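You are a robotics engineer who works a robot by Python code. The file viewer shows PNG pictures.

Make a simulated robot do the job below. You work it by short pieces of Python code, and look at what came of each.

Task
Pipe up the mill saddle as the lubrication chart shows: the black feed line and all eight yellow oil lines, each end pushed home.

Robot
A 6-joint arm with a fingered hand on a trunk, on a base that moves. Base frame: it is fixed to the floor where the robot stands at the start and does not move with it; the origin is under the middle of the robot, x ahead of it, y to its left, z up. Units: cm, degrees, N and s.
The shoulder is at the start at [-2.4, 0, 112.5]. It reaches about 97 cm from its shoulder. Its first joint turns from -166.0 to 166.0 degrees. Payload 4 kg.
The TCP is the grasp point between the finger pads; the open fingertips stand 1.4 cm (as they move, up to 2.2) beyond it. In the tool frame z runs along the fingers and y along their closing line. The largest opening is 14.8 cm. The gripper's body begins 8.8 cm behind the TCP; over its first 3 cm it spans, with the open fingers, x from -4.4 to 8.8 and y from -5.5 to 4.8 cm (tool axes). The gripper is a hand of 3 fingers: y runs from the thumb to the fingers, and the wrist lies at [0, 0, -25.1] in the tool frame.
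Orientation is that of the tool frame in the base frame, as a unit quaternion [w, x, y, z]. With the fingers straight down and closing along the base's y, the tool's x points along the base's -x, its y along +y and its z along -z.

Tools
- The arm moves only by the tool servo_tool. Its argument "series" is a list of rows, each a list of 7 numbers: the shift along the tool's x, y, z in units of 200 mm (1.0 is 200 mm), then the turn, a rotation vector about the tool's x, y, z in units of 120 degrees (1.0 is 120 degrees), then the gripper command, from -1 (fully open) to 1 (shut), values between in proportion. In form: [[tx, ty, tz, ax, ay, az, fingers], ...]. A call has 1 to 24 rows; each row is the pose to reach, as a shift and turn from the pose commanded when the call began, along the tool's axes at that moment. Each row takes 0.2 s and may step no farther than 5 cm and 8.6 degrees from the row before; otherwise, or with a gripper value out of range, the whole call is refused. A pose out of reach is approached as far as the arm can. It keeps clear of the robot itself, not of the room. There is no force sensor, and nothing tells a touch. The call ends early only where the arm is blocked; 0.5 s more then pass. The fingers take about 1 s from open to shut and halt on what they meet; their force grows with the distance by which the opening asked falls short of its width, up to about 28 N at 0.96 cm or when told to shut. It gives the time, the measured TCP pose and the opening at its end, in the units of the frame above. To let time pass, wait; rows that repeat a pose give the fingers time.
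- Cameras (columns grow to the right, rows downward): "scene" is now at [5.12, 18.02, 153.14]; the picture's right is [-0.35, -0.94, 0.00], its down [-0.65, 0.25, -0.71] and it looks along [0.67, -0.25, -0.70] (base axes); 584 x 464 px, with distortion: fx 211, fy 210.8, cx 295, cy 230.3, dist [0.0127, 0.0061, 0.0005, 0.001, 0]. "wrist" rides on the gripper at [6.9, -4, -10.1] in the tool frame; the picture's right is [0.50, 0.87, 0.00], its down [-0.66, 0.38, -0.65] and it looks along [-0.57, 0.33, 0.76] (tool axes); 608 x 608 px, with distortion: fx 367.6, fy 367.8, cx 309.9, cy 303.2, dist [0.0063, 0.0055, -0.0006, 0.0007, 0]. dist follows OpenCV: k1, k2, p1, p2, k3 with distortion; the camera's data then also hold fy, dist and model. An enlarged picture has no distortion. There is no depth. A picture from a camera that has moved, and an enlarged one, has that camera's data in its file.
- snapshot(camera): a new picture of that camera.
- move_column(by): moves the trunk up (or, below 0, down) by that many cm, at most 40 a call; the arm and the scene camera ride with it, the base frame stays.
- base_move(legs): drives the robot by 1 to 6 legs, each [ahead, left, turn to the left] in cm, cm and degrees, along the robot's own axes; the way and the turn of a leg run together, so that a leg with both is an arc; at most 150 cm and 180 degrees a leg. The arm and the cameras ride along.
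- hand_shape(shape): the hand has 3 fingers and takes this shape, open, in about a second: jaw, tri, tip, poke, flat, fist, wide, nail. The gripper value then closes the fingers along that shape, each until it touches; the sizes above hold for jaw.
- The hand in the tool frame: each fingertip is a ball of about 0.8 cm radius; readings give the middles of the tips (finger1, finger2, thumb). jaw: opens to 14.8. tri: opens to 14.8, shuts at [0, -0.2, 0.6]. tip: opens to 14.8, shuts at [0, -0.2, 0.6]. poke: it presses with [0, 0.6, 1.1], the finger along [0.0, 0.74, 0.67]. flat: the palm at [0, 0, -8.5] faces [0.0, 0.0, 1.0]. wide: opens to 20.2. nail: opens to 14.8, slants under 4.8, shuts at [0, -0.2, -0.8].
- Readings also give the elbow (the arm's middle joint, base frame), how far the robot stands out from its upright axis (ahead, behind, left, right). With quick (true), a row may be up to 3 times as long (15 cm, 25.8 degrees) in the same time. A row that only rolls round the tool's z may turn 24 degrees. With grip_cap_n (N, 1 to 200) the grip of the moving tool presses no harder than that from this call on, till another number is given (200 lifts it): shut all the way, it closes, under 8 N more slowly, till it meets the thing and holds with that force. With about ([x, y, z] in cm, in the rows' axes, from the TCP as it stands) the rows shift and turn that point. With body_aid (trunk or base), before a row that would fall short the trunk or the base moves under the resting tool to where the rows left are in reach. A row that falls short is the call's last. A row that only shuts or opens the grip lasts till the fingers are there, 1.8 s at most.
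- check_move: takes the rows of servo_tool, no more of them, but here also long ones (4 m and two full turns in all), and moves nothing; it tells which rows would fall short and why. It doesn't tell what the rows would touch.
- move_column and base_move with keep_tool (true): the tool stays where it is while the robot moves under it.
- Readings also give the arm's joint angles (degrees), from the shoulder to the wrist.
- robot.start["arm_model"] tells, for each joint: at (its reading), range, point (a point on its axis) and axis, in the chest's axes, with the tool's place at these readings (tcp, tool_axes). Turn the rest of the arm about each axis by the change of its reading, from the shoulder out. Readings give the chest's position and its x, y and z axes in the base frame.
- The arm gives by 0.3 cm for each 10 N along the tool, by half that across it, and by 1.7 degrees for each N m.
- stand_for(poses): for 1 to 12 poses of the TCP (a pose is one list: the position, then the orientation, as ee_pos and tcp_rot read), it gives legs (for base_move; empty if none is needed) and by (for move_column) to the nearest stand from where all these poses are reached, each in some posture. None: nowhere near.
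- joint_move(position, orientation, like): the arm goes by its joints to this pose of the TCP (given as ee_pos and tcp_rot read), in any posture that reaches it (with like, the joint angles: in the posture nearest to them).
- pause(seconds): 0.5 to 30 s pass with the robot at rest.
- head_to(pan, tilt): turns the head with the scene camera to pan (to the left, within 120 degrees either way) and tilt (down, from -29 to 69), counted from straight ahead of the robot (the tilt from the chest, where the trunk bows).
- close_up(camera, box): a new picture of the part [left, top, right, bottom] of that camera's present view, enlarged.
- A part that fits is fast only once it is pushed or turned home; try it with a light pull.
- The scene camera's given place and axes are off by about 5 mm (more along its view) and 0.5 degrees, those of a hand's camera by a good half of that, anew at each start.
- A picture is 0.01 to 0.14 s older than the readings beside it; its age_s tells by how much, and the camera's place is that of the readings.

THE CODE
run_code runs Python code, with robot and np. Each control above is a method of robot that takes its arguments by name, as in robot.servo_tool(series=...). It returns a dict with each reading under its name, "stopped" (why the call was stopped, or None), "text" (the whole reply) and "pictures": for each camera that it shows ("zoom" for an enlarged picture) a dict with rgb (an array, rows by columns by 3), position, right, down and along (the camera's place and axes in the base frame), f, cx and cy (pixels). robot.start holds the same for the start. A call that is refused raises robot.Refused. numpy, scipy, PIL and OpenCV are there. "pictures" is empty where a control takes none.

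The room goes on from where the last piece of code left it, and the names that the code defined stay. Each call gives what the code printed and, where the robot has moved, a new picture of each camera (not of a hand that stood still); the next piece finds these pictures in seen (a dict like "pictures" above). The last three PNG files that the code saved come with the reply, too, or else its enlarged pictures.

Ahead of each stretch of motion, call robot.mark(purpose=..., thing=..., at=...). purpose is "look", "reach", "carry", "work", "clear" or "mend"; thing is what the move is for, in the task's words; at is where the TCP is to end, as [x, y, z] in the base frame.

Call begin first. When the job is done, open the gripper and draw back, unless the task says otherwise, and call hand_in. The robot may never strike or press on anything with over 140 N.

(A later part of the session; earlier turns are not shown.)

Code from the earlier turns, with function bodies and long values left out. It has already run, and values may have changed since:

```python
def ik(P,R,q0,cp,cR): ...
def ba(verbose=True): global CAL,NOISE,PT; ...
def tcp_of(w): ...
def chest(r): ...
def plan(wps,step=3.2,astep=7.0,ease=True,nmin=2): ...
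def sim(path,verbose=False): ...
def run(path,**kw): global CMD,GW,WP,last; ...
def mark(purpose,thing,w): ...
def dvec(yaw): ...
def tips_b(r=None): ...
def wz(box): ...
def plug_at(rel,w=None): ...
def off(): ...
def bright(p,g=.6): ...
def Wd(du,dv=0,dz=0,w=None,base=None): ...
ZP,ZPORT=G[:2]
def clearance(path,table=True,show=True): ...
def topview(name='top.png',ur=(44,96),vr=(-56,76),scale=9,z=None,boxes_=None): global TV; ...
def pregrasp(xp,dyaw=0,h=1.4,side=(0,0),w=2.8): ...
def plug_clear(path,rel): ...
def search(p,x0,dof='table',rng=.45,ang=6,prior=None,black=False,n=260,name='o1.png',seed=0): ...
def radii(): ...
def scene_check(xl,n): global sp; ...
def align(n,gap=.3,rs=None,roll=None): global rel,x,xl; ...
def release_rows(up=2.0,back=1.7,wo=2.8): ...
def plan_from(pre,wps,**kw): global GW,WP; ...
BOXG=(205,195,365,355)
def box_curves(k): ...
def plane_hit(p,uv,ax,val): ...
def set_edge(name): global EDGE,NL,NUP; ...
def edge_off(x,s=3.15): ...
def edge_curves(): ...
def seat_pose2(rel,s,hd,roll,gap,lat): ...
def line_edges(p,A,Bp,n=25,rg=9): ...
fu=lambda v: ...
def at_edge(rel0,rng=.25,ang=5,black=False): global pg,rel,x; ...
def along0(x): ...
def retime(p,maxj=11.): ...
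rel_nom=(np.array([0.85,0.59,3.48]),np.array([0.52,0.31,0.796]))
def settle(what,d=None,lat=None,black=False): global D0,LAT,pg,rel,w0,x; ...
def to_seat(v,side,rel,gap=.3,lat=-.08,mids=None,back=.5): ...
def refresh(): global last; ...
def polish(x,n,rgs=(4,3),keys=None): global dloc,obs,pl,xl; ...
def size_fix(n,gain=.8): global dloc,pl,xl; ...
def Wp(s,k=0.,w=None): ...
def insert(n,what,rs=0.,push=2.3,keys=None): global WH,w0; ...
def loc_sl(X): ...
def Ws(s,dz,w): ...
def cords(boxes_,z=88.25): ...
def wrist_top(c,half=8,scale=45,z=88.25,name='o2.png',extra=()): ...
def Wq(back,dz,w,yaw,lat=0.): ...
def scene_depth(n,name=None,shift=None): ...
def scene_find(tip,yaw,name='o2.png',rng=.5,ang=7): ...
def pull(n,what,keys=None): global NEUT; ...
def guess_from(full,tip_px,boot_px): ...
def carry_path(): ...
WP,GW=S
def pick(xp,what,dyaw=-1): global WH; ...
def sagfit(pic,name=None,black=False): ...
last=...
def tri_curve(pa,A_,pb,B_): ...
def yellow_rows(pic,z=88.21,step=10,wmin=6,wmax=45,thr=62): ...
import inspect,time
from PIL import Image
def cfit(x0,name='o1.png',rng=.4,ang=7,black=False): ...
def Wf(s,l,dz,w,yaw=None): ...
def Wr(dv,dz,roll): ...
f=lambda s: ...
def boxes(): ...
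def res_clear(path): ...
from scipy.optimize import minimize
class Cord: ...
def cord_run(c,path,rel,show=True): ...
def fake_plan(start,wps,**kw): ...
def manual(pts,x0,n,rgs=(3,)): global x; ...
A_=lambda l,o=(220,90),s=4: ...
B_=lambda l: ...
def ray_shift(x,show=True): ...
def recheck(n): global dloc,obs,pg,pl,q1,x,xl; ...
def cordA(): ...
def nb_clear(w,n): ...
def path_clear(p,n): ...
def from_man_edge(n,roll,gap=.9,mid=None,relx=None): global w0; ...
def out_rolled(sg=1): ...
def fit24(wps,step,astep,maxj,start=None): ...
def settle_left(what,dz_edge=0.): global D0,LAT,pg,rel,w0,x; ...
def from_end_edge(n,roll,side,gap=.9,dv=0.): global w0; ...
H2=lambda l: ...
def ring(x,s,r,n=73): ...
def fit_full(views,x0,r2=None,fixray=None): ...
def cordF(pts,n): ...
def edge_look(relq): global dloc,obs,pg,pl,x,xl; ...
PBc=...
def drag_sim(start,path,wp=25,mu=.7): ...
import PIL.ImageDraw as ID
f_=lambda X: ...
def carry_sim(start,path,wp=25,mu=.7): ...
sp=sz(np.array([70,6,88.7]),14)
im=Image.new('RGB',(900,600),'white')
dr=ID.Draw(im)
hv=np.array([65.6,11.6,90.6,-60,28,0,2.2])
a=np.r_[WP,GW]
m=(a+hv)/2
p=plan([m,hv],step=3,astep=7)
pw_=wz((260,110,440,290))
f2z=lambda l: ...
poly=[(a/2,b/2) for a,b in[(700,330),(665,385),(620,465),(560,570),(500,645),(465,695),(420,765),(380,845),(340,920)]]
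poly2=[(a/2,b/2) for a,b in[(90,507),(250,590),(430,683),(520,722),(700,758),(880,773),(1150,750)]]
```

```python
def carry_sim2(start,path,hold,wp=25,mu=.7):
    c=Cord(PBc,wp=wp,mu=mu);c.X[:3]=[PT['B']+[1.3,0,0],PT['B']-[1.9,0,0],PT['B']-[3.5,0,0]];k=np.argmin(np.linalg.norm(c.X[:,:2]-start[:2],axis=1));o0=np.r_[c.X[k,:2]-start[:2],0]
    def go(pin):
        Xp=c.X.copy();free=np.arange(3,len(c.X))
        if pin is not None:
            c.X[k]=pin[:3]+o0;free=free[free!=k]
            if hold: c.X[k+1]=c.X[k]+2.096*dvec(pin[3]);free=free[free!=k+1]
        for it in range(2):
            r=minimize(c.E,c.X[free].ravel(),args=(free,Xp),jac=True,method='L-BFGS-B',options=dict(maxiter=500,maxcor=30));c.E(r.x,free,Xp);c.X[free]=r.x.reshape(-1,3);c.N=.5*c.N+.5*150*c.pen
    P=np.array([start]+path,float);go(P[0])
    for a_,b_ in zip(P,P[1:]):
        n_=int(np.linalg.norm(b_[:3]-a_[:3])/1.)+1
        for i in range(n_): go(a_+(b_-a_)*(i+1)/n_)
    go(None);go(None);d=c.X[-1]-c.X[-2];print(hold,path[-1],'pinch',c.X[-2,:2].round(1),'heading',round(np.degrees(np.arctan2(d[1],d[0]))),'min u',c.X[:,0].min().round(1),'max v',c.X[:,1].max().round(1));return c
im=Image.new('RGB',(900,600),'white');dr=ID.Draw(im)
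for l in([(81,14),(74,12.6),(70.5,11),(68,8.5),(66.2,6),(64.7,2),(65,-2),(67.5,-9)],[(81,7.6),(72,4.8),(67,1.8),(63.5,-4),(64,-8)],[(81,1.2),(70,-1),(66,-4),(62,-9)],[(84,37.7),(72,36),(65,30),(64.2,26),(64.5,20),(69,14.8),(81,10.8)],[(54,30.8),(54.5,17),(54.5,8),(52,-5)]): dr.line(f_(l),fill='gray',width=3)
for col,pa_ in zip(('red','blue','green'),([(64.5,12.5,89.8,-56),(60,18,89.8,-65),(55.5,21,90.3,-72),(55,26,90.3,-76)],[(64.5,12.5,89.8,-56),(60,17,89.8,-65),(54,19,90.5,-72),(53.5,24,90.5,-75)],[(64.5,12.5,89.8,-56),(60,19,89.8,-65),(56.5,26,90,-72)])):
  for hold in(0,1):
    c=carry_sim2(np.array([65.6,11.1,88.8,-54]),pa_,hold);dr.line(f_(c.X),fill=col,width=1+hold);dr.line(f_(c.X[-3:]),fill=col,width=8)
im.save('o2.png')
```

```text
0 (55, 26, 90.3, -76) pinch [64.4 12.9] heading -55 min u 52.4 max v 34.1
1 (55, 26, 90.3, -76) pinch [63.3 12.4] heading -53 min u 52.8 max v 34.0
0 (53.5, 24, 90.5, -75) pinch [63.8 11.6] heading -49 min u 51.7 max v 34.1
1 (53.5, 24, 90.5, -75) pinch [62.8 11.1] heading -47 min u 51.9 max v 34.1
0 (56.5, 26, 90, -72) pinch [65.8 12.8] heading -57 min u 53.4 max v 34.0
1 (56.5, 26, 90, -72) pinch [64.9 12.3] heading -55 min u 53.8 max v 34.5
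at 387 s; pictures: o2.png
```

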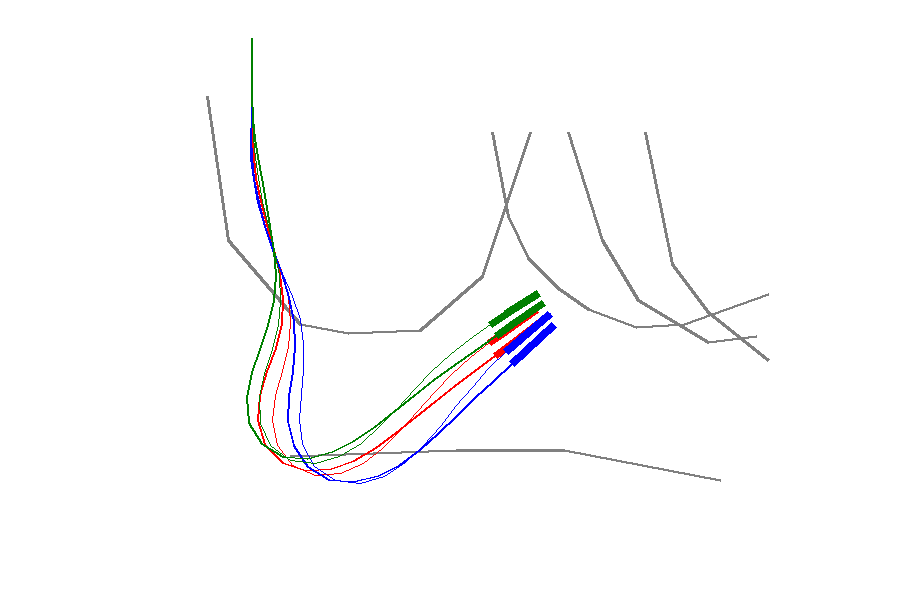

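```python
o=off()*np.array([.5,.5,.3]);w0=np.r_[np.array([65.45,11.3,88.7])-o,-55,45,0,.3]
r1=Wd(0,0,1.45,w=2.2);r1[3:5]=[-58,34];r2=Wd(0,0,.8,w=2.2);r2[3:5]=[-56,40]
run([r1,r2,Wd(0,0,.2,w=2.0),Wd(0,0,0,w=1.6),Wd(0,0,0,w=.3),Wd(0,0,0,w=.3)],grip_cap_n=6);print(radii(),tips_b());time.sleep(.2)
pg=wz((200,180,400,380));Image.fromarray(bright(pg,.7)['rgb']).save('o1.png')
```

```text
t 389.0 pinch [65.53 11.35 88.7 ] err [ 0.04 -0.08 -0.02] rot [-0.11 -0.11  0.27] w 0.42 [[0.65, 0.36, 0.48], [-0.83, 0.56, 0.6], [-0.08, -1.03, 0.62]] q [-27.2, 29.6, 0.0, 131.5, 93.0, -48.1, 43.1]
[0.74 1.   1.03] [[66.171 10.464 89.908]
 [64.993 10.548 88.985]
 [66.373 11.632 88.869]]
at 389 s; pictures: scene, wrist, o1.png
```

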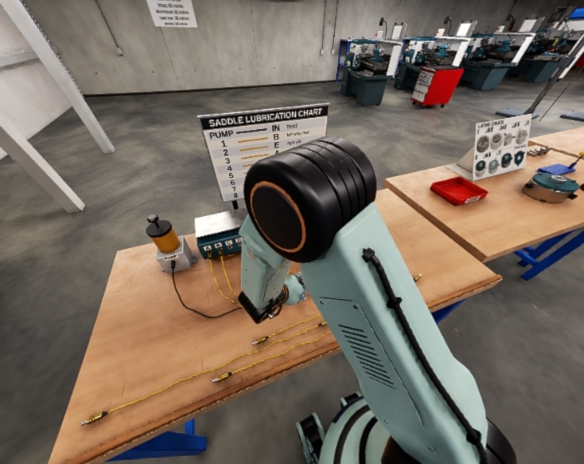

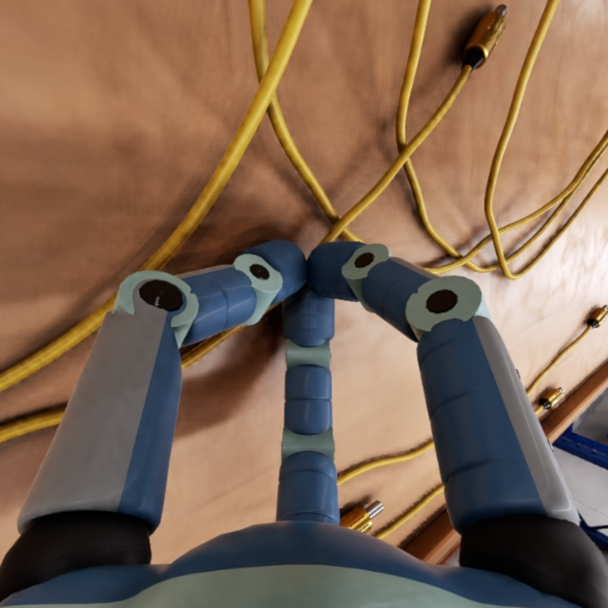

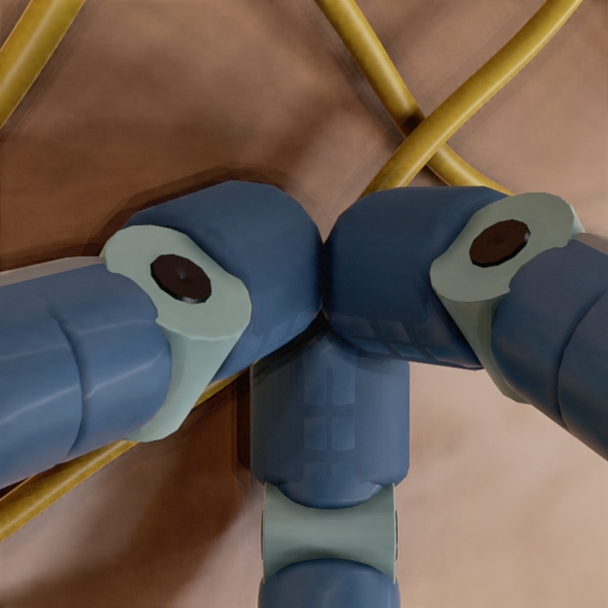

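```python
wps=[[64.4,12.8,89.3,-56,45,0,.3],[60.3,18,89.5,-65,45,0,.3],[56.8,22,90.1,-72,45,0,.3],[55.5,26.3,90.4,-76,45,0,.3]]
p=plan(wps,step=1.7,astep=6);p[:,6]=.3;print(sim(p));run(p,grip_cap_n=6);print(radii());time.sleep(.4)
xp=np.array([65.5,10,ZP,-54,0]);wrist_top((63,13),half=10,scale=45,z=88.4,name='o2.png')
```

```text
{'n': 13, 'err': np.float64(0.0), 'maxstep': np.float64(4.6), 'j6': (-65, -48), 'j4': 131, 'end': array([-51.,  35.,   0., 116., 135., -65.,  42.])}
t 391.9 pinch [55.66 26.34 90.22] err [ 0.16  0.04 -0.18] rot [0.03 0.01 0.14] w 0.16 [[0.73, 0.36, 0.64], [-0.83, 0.56, 0.6], [-0.08, -1.03, 0.62]] q [-50.4, 34.8, 0.0, 116.2, 135.1, -65.2, 42.3]
[0.81 1.   1.03]
at 392 s; pictures: scene, wrist, o2.png
```

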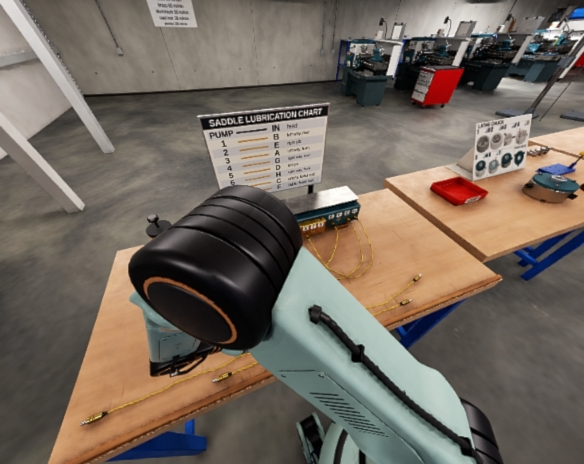

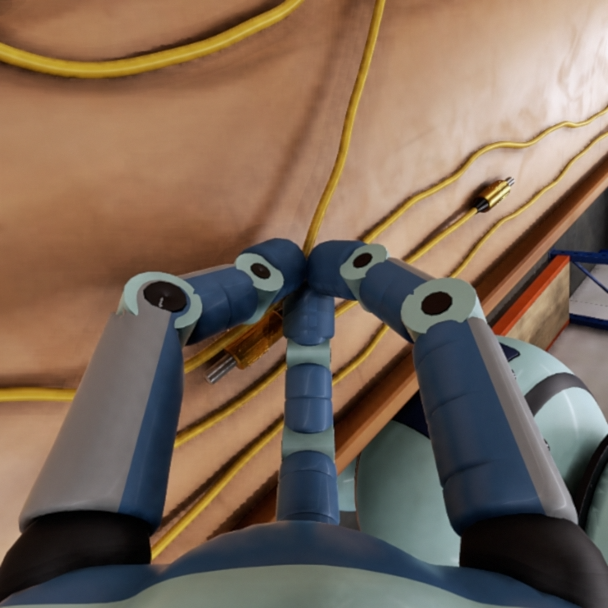

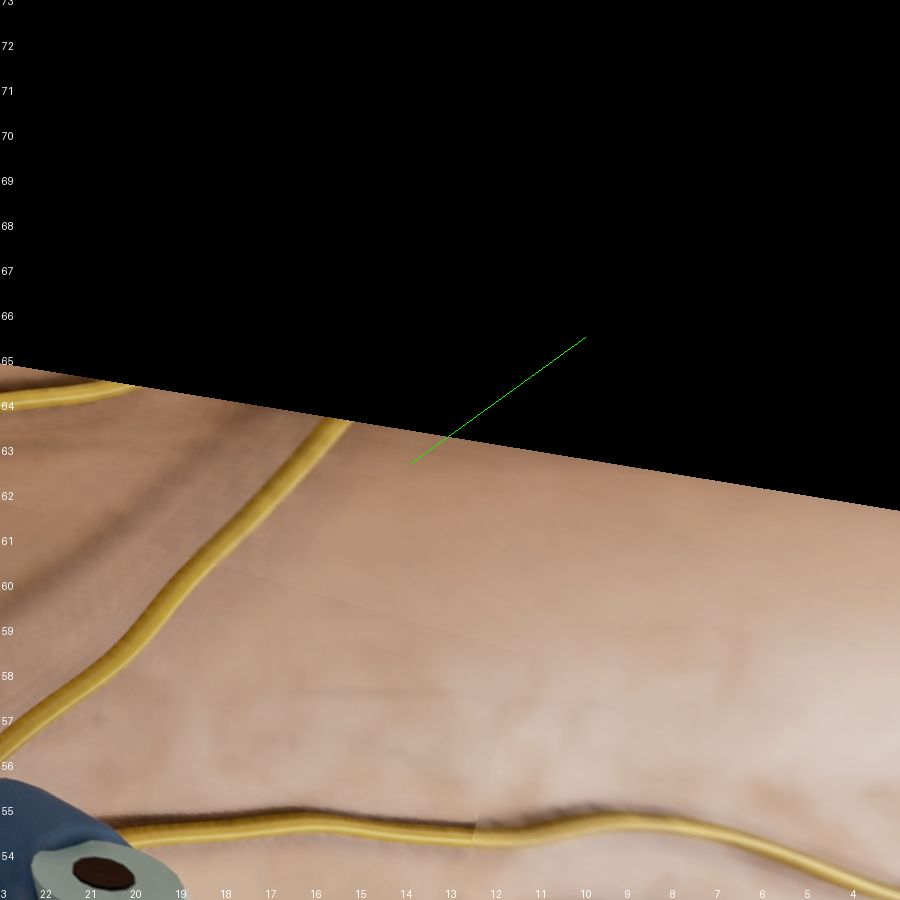

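```python
a=np.r_[WP,.3];r1=a.copy();r1[0]+=.4;r1[2]=89.9;r2=r1.copy();r2[6]=2.2
hv=np.array([64.3,13.2,92.0,-50,48,0,2.7]);m=r2.copy();m[:3]+=[.8,-1,2.2];m[6]=2.5
p=plan_from(np.array([r1,r2]),[m,hv],step=3,astep=7);print(sim(p));path_clear(p,'1')
mark('mend','yellow oil line B-1: pick the dropped plug up again',hv);run(p[:2],grip_cap_n=5);run(p[2:],grip_cap_n=5);time.sleep(.4)
wrist_top((65,13),half=9,scale=50,z=88.4,name='o2.png')
```

```text
{'n': 10, 'err': np.float64(0.0), 'maxstep': np.float64(9.6), 'j6': (-66, -51), 'j4': 135, 'end': array([-32.,  25.,   0., 135.,  93., -51.,  42.])}
neighbours {}
t 393.3 pinch [56.03 26.36 89.88] err [ 0.13  0.06 -0.02] rot [ 0.13 -0.01  0.15] w 2.19 [[1.59, 1.02, 0.57], [-1.65, 1.01, 0.44], [0.02, -1.86, 0.51]] q [-50.0, 35.5, 0.0, 115.7, 134.8, -65.0, 42.2]
t 395.4 pinch [64.37 12.89 92.04] err [ 0.07 -0.31  0.04] rot [-0.01  0.09 -0.03] w 2.54 [[1.76, 1.06, 0.6], [-1.88, 1.14, 0.62], [0.02, -2.15, 0.62]] q [-31.8, 24.9, 0.0, 135.1, 92.9, -51.2, 41.8]
at 395 s; pictures: scene, wrist, o2.png
```

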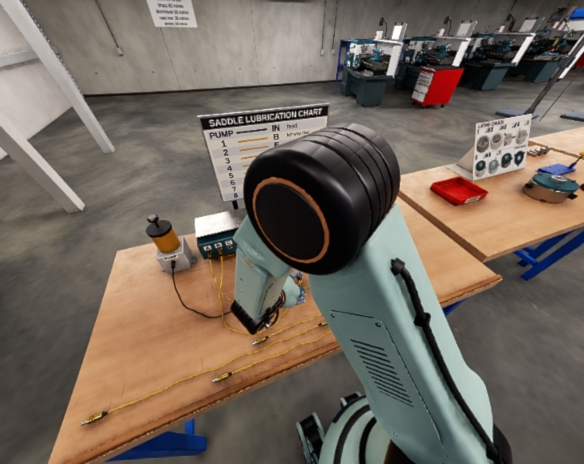

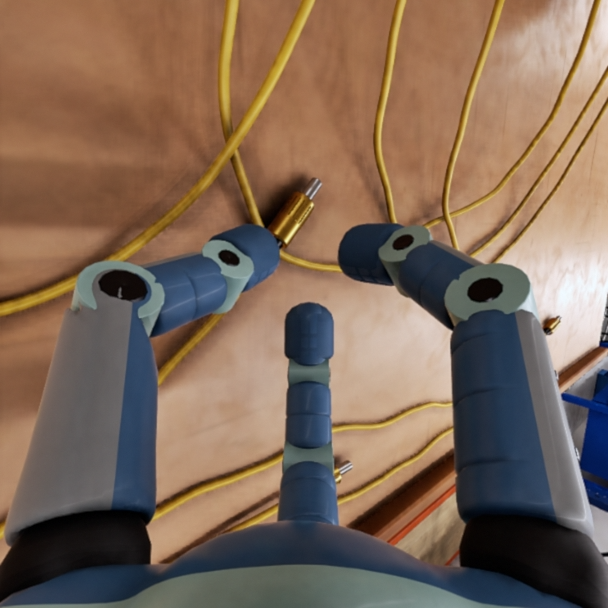

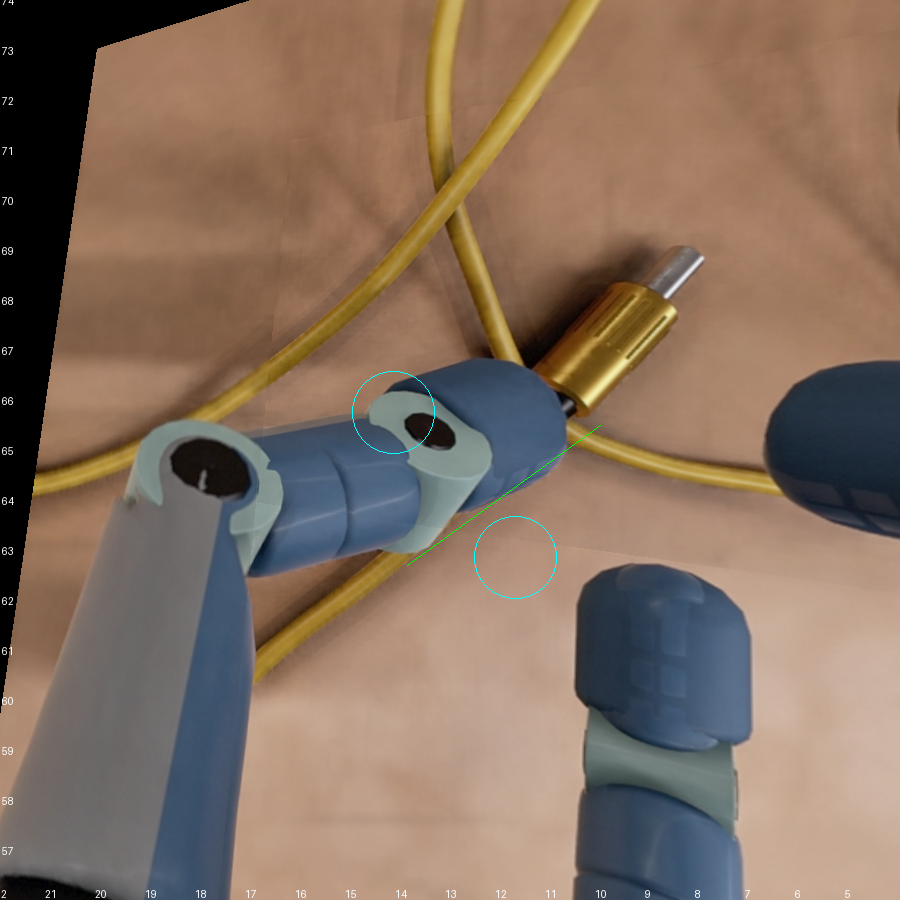

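```python
pg=wz((245,160,345,260));xs=search(pg,np.array([69,8.3,ZP,-42,0.]),'free',rng=.4,ang=6,name='o2.png')
o=off()*np.array([.5,.5,.3]);w0=np.r_[np.array([63.4,13.85,88.7])-o,-48,45,0,.3]
r1=Wd(.2,-.1,2.3,w=2.5);r1[3:5]=[-49,47]
run([r1,Wd(0,0,1.1,w=2.3),Wd(0,0,.25,w=2.1),Wd(0,0,0,w=1.7),Wd(0,0,0,w=.3),Wd(0,0,0,w=.3)],grip_cap_n=7);print(radii(),tips_b());time.sleep(.2)
pg=wz((200,130,420,350));Image.fromarray(bright(pg,.7)['rgb']).save('o1.png')
```

```text
plug [ 68.89   8.58  88.78 -42.6    0.  ] score 0.51 0.52 res 0.46
t 397.7 pinch [63.51 13.73 88.73] err [ 0.13 -0.26  0.05] rot [-0.21 -0.1  -0.13] w 0.52 [[0.68, 0.33, 0.37], [-0.77, 0.43, 0.49], [0.02, -0.75, 0.5]] q [-31.9, 28.8, 0.0, 135.9, 88.2, -48.3, 47.3]
[0.76 0.88 0.75] [[64.241 13.003 90.024]
 [63.125 13.03  89.085]
 [64.23  13.921 89.143]]
at 398 s; pictures: scene, wrist, o2.png, o1.png
```

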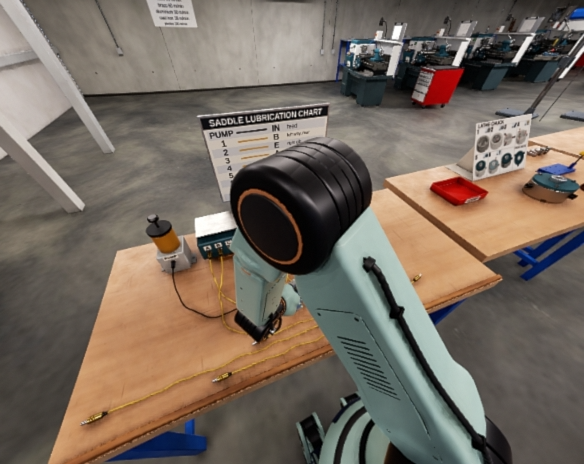

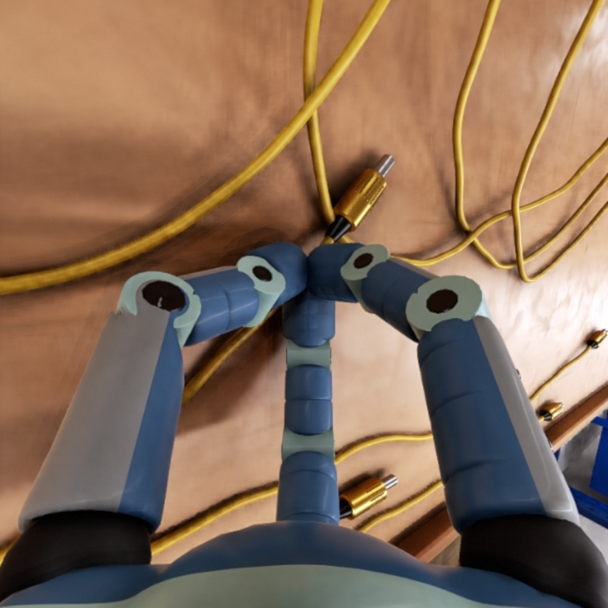

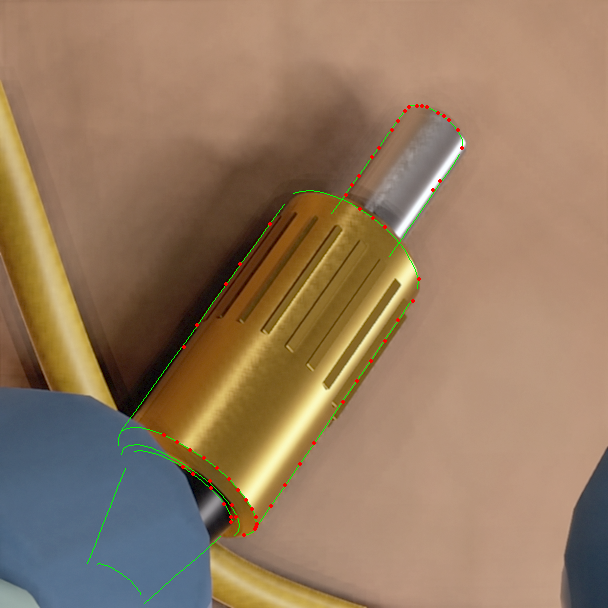

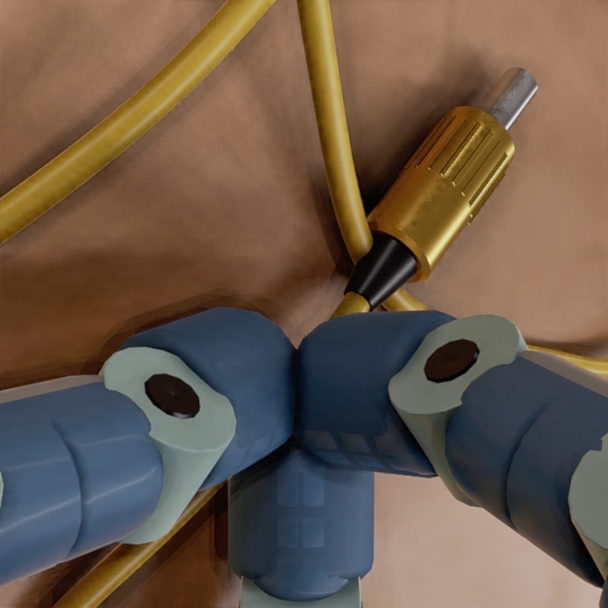

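```python
pg=wz((315,140,405,245));xs=search(pg,xs,'free',rng=.3,ang=5,name='o2.png')
gp=xs[:3]-5.75*dvec(xs[3]);print(gp);o=off()*np.array([.7,.7,0])
w0=np.r_[gp[:2]-o[:2],88.35,-45,50,0,.3];a=np.r_[WP,1.9];a[2]+=.25
r2=(a+Wd(0,0,.7,w=2.1))/2;r2[6]=2.1
run([a,r2,Wd(0,0,.55,w=2.1),Wd(0,0,.25,w=1.8),Wd(0,0,.05,w=1.2),Wd(0,0,0,w=.3),Wd(0,0,0,w=.3)],grip_cap_n=7);print(radii(),tips_b());time.sleep(.2)
pg=wz((220,160,400,340));Image.fromarray(bright(pg,.7)['rgb']).save('o1.png')
```

```text
plug [ 68.95   8.33  88.55 -43.24  -0.83] score 1.01 1.01 res 0.54
[64.765 12.268 88.548]
t 399.9 pinch [64.85 12.43 88.55] err [0.14 0.   0.2 ] rot [-0.03 -0.1   0.15] w 1.09 [[0.62, 0.28, 0.28], [-0.69, 0.5, 0.24], [0.06, -0.92, 0.4]] q [-30.6, 31.6, 0.0, 136.9, 79.6, -52.8, 52.8]
[0.68 0.85 0.92] [[65.464 11.917 89.92 ]
 [64.381 11.803 89.159]
 [65.572 12.882 89.011]]
at 400 s; pictures: scene, wrist, o2.png, o1.png
```

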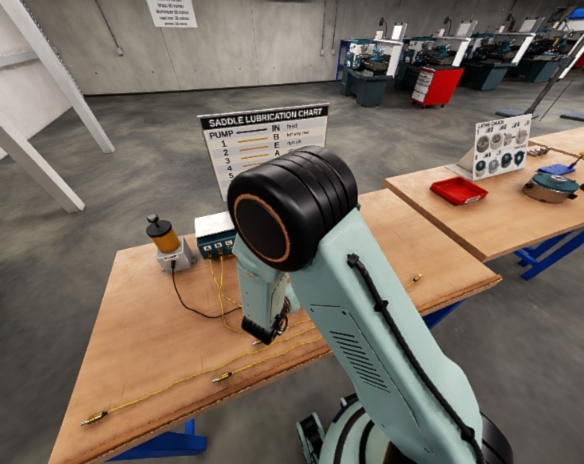

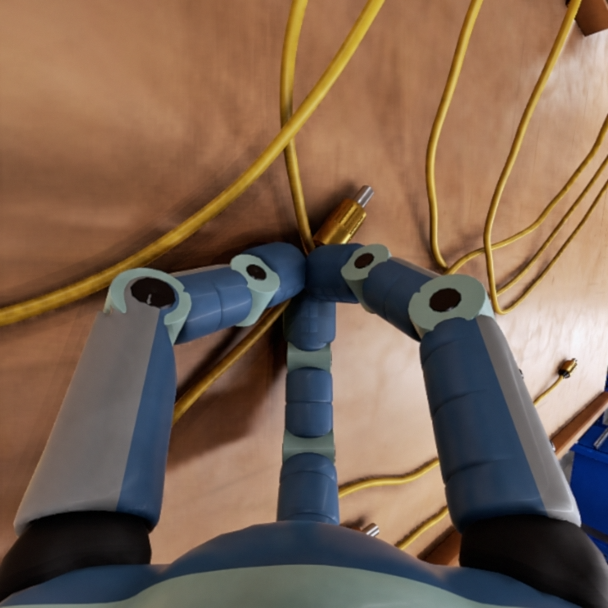

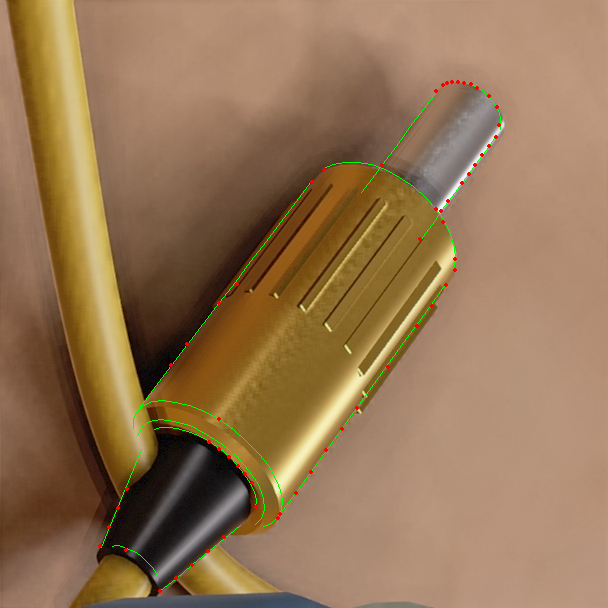

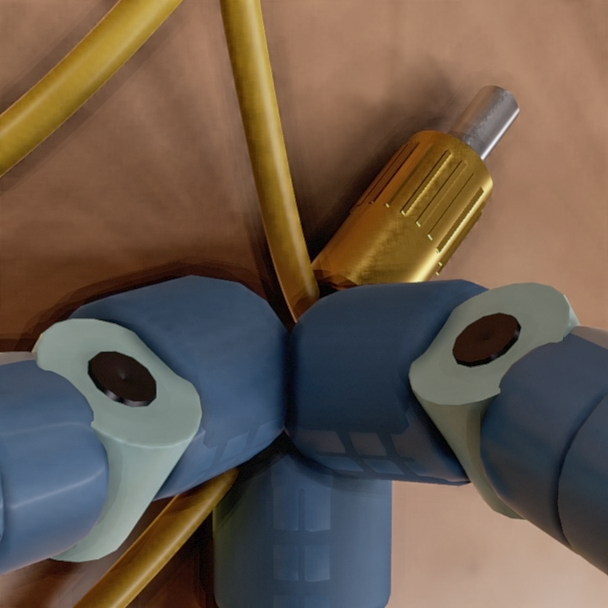

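```python
w0=np.r_[WP,.3];run([Wd(0,0,.4),Wd(0,0,1.),Wd(-.1,.1,1.8)],grip_cap_n=7);print(radii(),tips_b());time.sleep(.3)
pg=wz((200,160,400,360));Image.fromarray(bright(pg,.7)['rgb']).save('o1.png')
```

```text
t 401.0 pinch [64.67 12.42 90.16] err [ 0.06 -0.11  0.01] rot [-0.02  0.15  0.11] w 0.79 [[0.65, 0.34, 0.38], [-0.82, 0.54, 0.49], [-0.01, -1.08, 0.47]] q [-31.0, 28.4, 0.0, 137.6, 82.0, -52.4, 49.5]
[0.73 0.98 1.08] [[65.343 11.797 91.506]
 [64.225 11.626 90.54 ]
 [65.44  12.967 90.466]]
at 401 s; pictures: scene, wrist, o1.png
```

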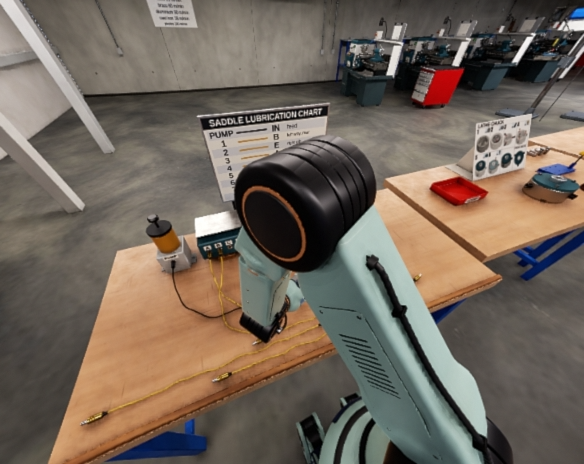

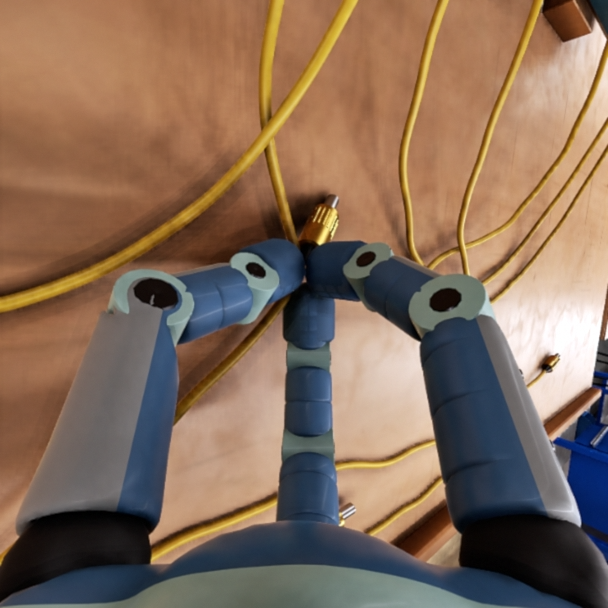

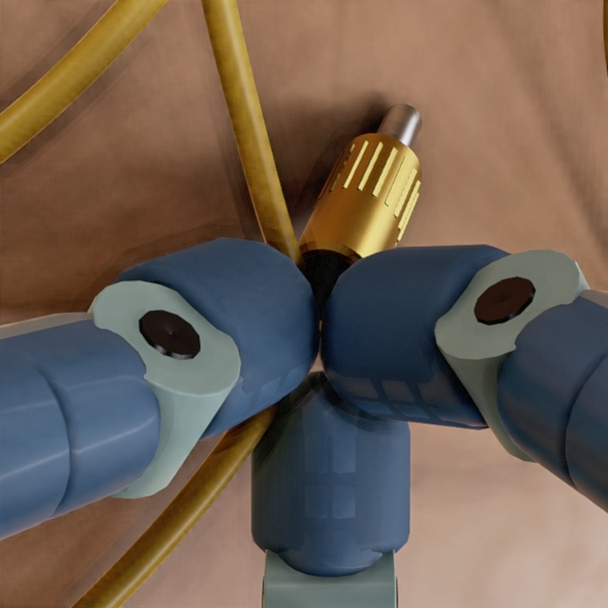

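```python
wps=[[64.4,12.5,92.3,-47,55,0,.3],[61,10.3,92.2,-70,55,0,.3],[59.7,9.0,90.6,-84,52,0,.3],[59.6,9.0,88.95,-85,52,0,.3]]
p=plan(wps,step=1.5,astep=6);p[:,6]=.3;print(sim(p));mark('mend','yellow oil line B-1: lay the plug on free bench',p[-1]);run(p,grip_cap_n=7);print(radii());time.sleep(.3)
pg=wz((270,150,400,280));Image.fromarray(bright(pg,.7)['rgb']).save('o1.png')
xs=search(pg,np.array([60.3,3.3,ZP,-82,0.]),rng=.6,ang=9,name='o2.png')
```

```text
{'n': 11, 'err': np.float64(0.0), 'maxstep': np.float64(6.2), 'j6': (-63, -54), 'j4': 138, 'end': array([-29.,  35.,   0., 124., 121., -62.,  47.])}
t 403.6 pinch [59.61  8.92 88.93] err [ 0.01 -0.08 -0.02] rot [-0.17  0.   -0.17] w 0.82 [[0.65, 0.34, 0.38], [-0.8, 0.47, 0.37], [0.01, -1.01, 0.34]] q [-29.0, 35.2, 0.0, 124.1, 120.5, -61.9, 47.3]
[0.73 0.93 1.01]
plug [ 61.44   3.09  88.63 -70.65   0.  ] score 0.65 0.68 res 0.81
at 404 s; pictures: scene, wrist, o1.png, o2.png
```

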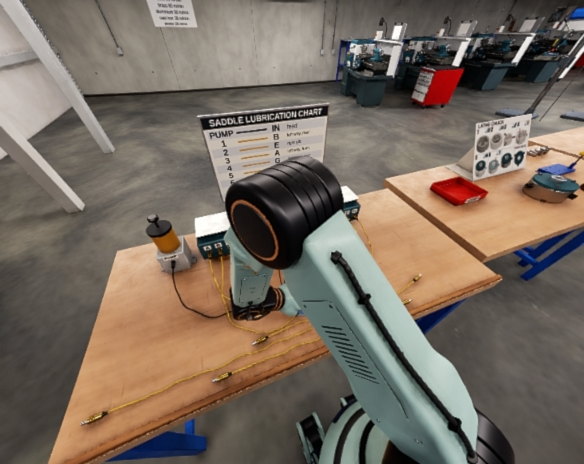

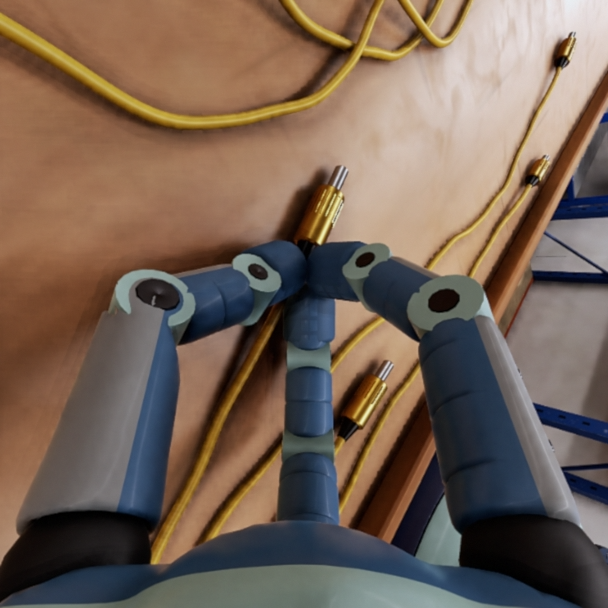

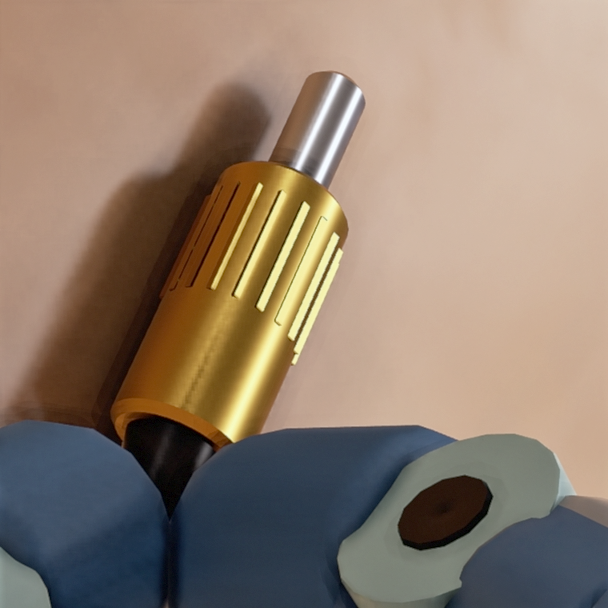

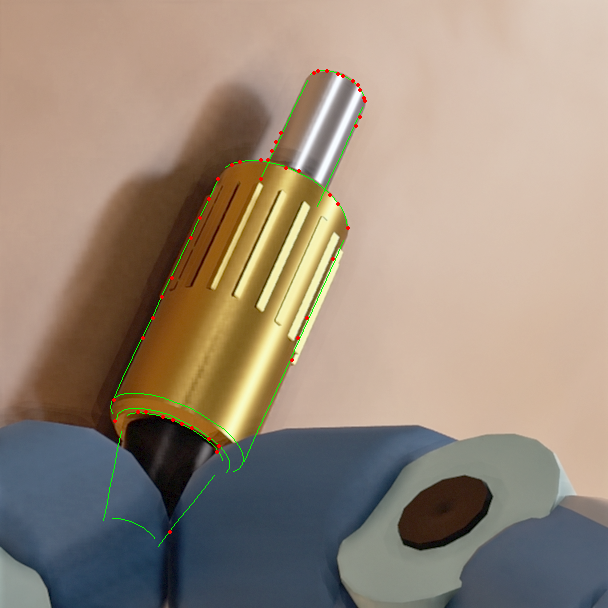

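```python
hov=pregrasp(xs,dyaw=-2,h=1.4,w=2.7);a=np.r_[WP,2.2];a[2]+=.15;m=a.copy();m[2]+=.9;m[6]=2.7;m[:2]+=(hov[:2]-a[:2])*.3;m[3]+=4
p=plan_from(np.array([a]),[m,hov],step=1.3,astep=6);mark('mend','yellow oil line B-1: pick the plug up again',hov);run(p,grip_cap_n=5);time.sleep(.4)
pg=wz(BOXG);xp=search(pg,xs,rng=.6,ang=8);print((xp-xs).round(2));wrist_top((60,7),half=8,scale=45,name='o2.png')
```

```text
t 405.3 pinch [60.43  6.07 89.94] err [ 0.04  0.01 -0.09] rot [-0.21  0.1   0.01] w 2.74 [[1.91, 1.08, 0.55], [-1.81, 1.11, 0.61], [-0.06, -2.15, 0.54]] q [-27.4, 32.0, 0.0, 132.7, 104.5, -59.4, 50.7]
plug [ 61.42   3.16  88.63 -70.51   0.  ] score 1.02 0.98 res 0.78
[-0.02  0.07  0.    0.15  0.  ]
at 405 s; pictures: scene, wrist, o1.png, o2.png
```

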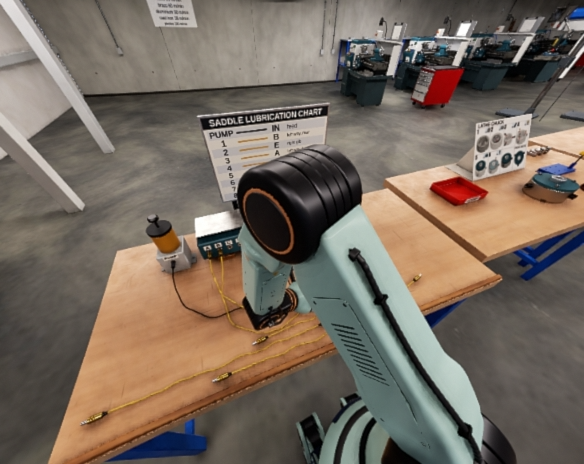

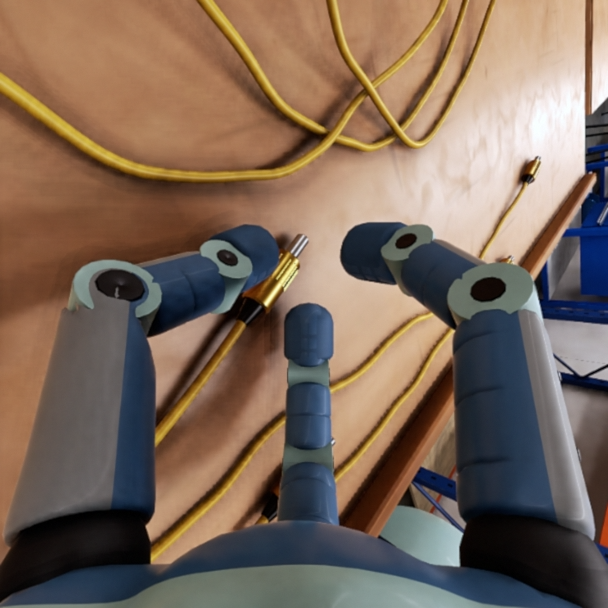

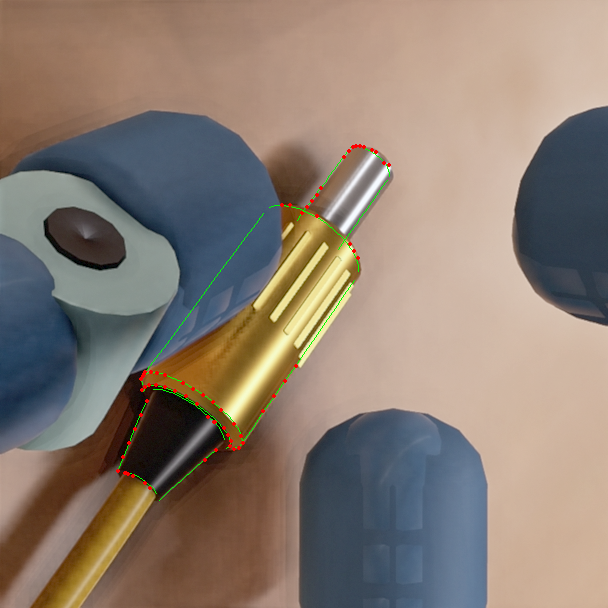

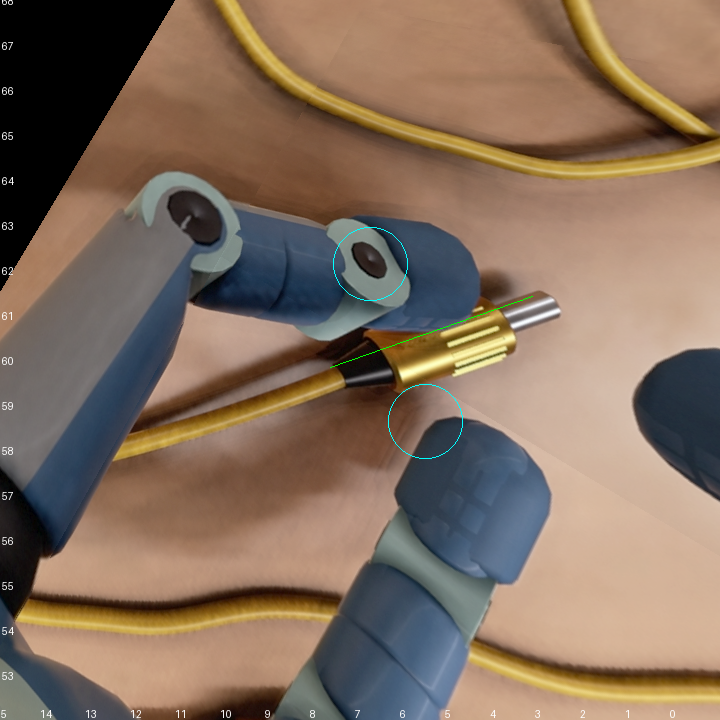

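```python
ok=pick(xp,'yellow oil line B-1: right plug');print(ok);time.sleep(.2);pg=wz(BOXG);x=cfit(plug_at(rel_nom),rng=.3,ang=5);print(tips_b())
```

```text
t 406.5 pinch [60.36  6.03 88.53] err [ 0.01 -0.1   0.1 ] rot [-0.12 -0.27 -0.19] w 1.97 [[1.0, 0.62, 0.28], [-1.16, 0.94, 0.44], [0.09, -1.3, 0.3]] q [-27.4, 34.4, 0.0, 132.9, 101.9, -58.6, 53.9]
radii [1.18 1.49 1.3 ]
True
plug [ 61.44   2.98  88.52 -65.77   1.63] score 0.93 0.93 res 0.62
centred [ 61.54   3.17  88.75 -65.77   1.63]
f1 [ 2.08 -0.04  1.67] | f2 [ 3.12 -1.3   0.21] | th [2.99 1.27 0.27] rel tilt 52.6 rel yaw 5.9
[[60.632  5.084 90.36 ]
 [59.076  5.487 88.874]
 [61.468  6.421 88.935]]
at 407 s; pictures: scene, wrist, o1.png
```

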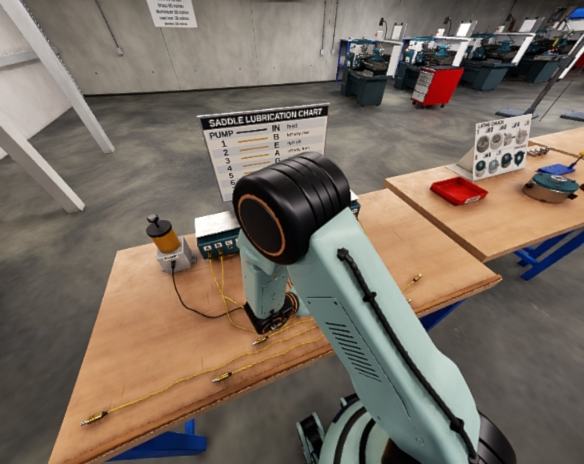

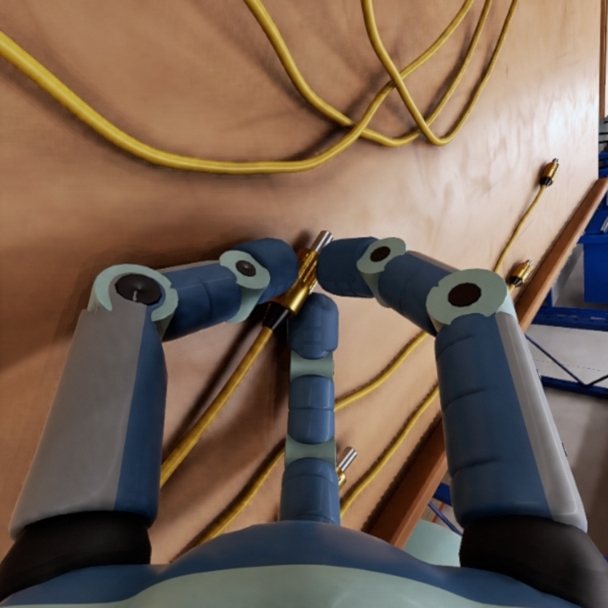

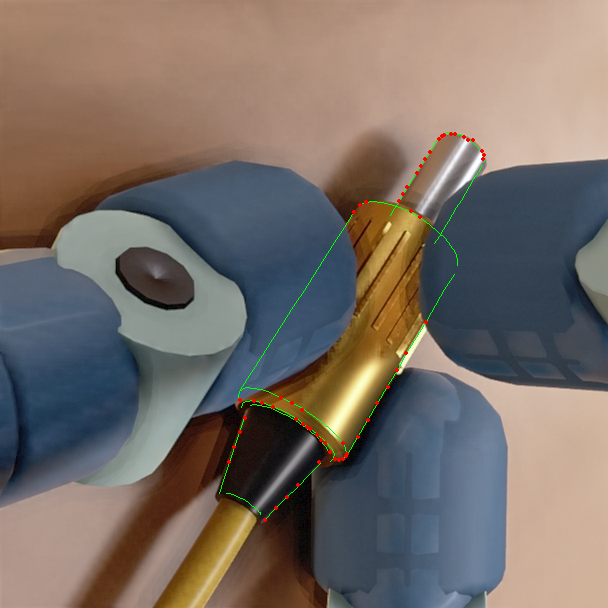

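```python
set_edge('man');WH=1.;d_=np.array([.565,.275,.778]);relq=(np.array([-.72,-.42,.52])+3.1*d_,d_/np.linalg.norm(d_));a=np.r_[WP,WH]
ws=seat_pose2(relq,3,-90.5,40,.45,-.15)
p=plan([a+[.5,-.1,3,0,0,0,0],[69.5,4.3,96.8,-72,54,5,1],[78,3.3,99.8,-76,53,21,1],ws+[-2.2,0,1.3,3,0,-5,0],ws],step=2.4,astep=6.4);p=retime(p,14);p[:,6]=WH
print(ws.round(2),sim(p));c_=clearance(p[2:]);plug_clear(p,relq)
if all(v[0]>.3 for v in c_.values()):
    mark('carry','yellow oil line B-1: to the manifold edge to settle the plug',ws)
    run(p,grip_cap_n=5);print(radii());time.sleep(.3);edge_look(relq)
```

```text
[ 83.74   2.96  98.26 -93.82  49.01  40.     1.  ] {'n': 16, 'err': np.float64(0.0), 'maxstep': np.float64(5.3), 'j6': (-62, -56), 'j4': 133, 'end': array([-15.,  36.,   0.,  99., 100., -62.,  66.])}
clear {'manifold': (0.74, 'th', 13)}
plug clear (np.float64(0.46), 'manifold', 15)
t 410.2 pinch [83.65  2.93 98.18] err [-0.08 -0.03 -0.08] rot [-0.22  0.14 -0.16] w 1.06 [[1.12, 0.54, 0.54], [-1.08, 0.65, 0.57], [0.04, -1.34, 0.6]] q [-15.1, 36.5, 0.0, 99.3, 100.5, -62.1, 65.4]
[1.24 1.26 1.34]
plug [ 83.98  -0.41  97.81 -85.18  -4.65] score 0.29 0.3 res 0.62
centred [ 83.97  -0.36  97.91 -85.18  -4.65]
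f1 [ 2.21 -0.01  1.84] | f2 [ 3.23 -1.14  0.25] | th [3.08 1.14 0.22] rel tilt 58.4 rel yaw 3.6
(0.33, -0.24) (0.12, -0.21)
at 410 s; pictures: scene, wrist, o1.png, o2.png
```

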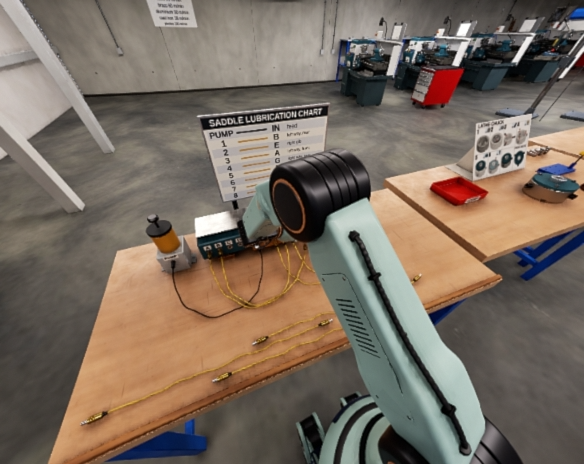

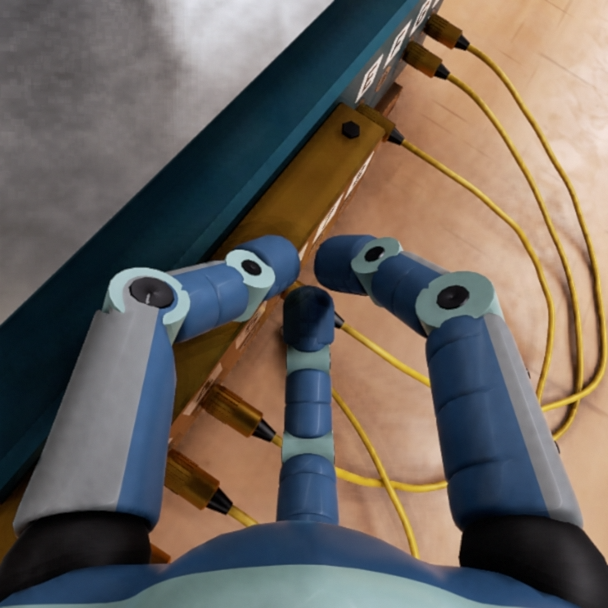

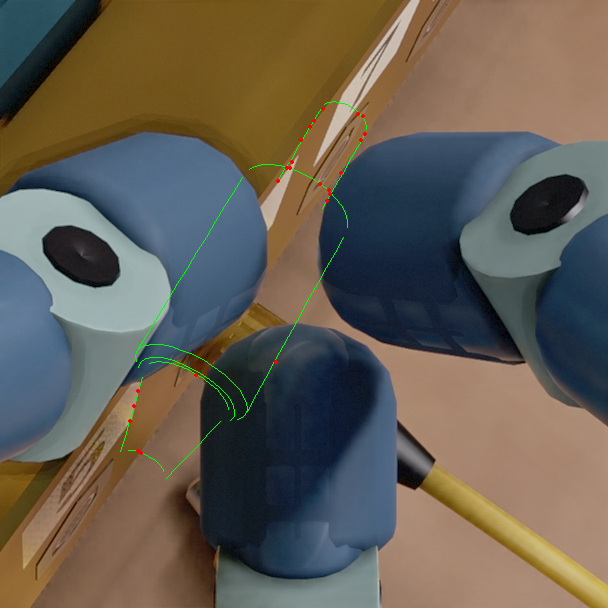

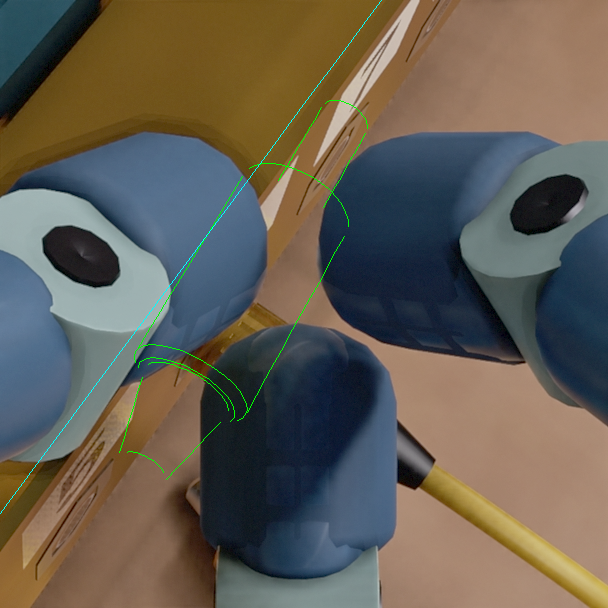

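```python
topview('o1.png',ur=(44,92),vr=(-20,55),scale=14)
xp=np.array([82,3,ZP,-30,0]);wrist_top((78,5),half=9,scale=50,z=88.5,name='o2.png')
Image.fromarray(bright(wz((250,300,470,580)),.7)['rgb']).save('o3.png')
```

```text
at 410 s; pictures: o1.png, o2.png, o3.png
```

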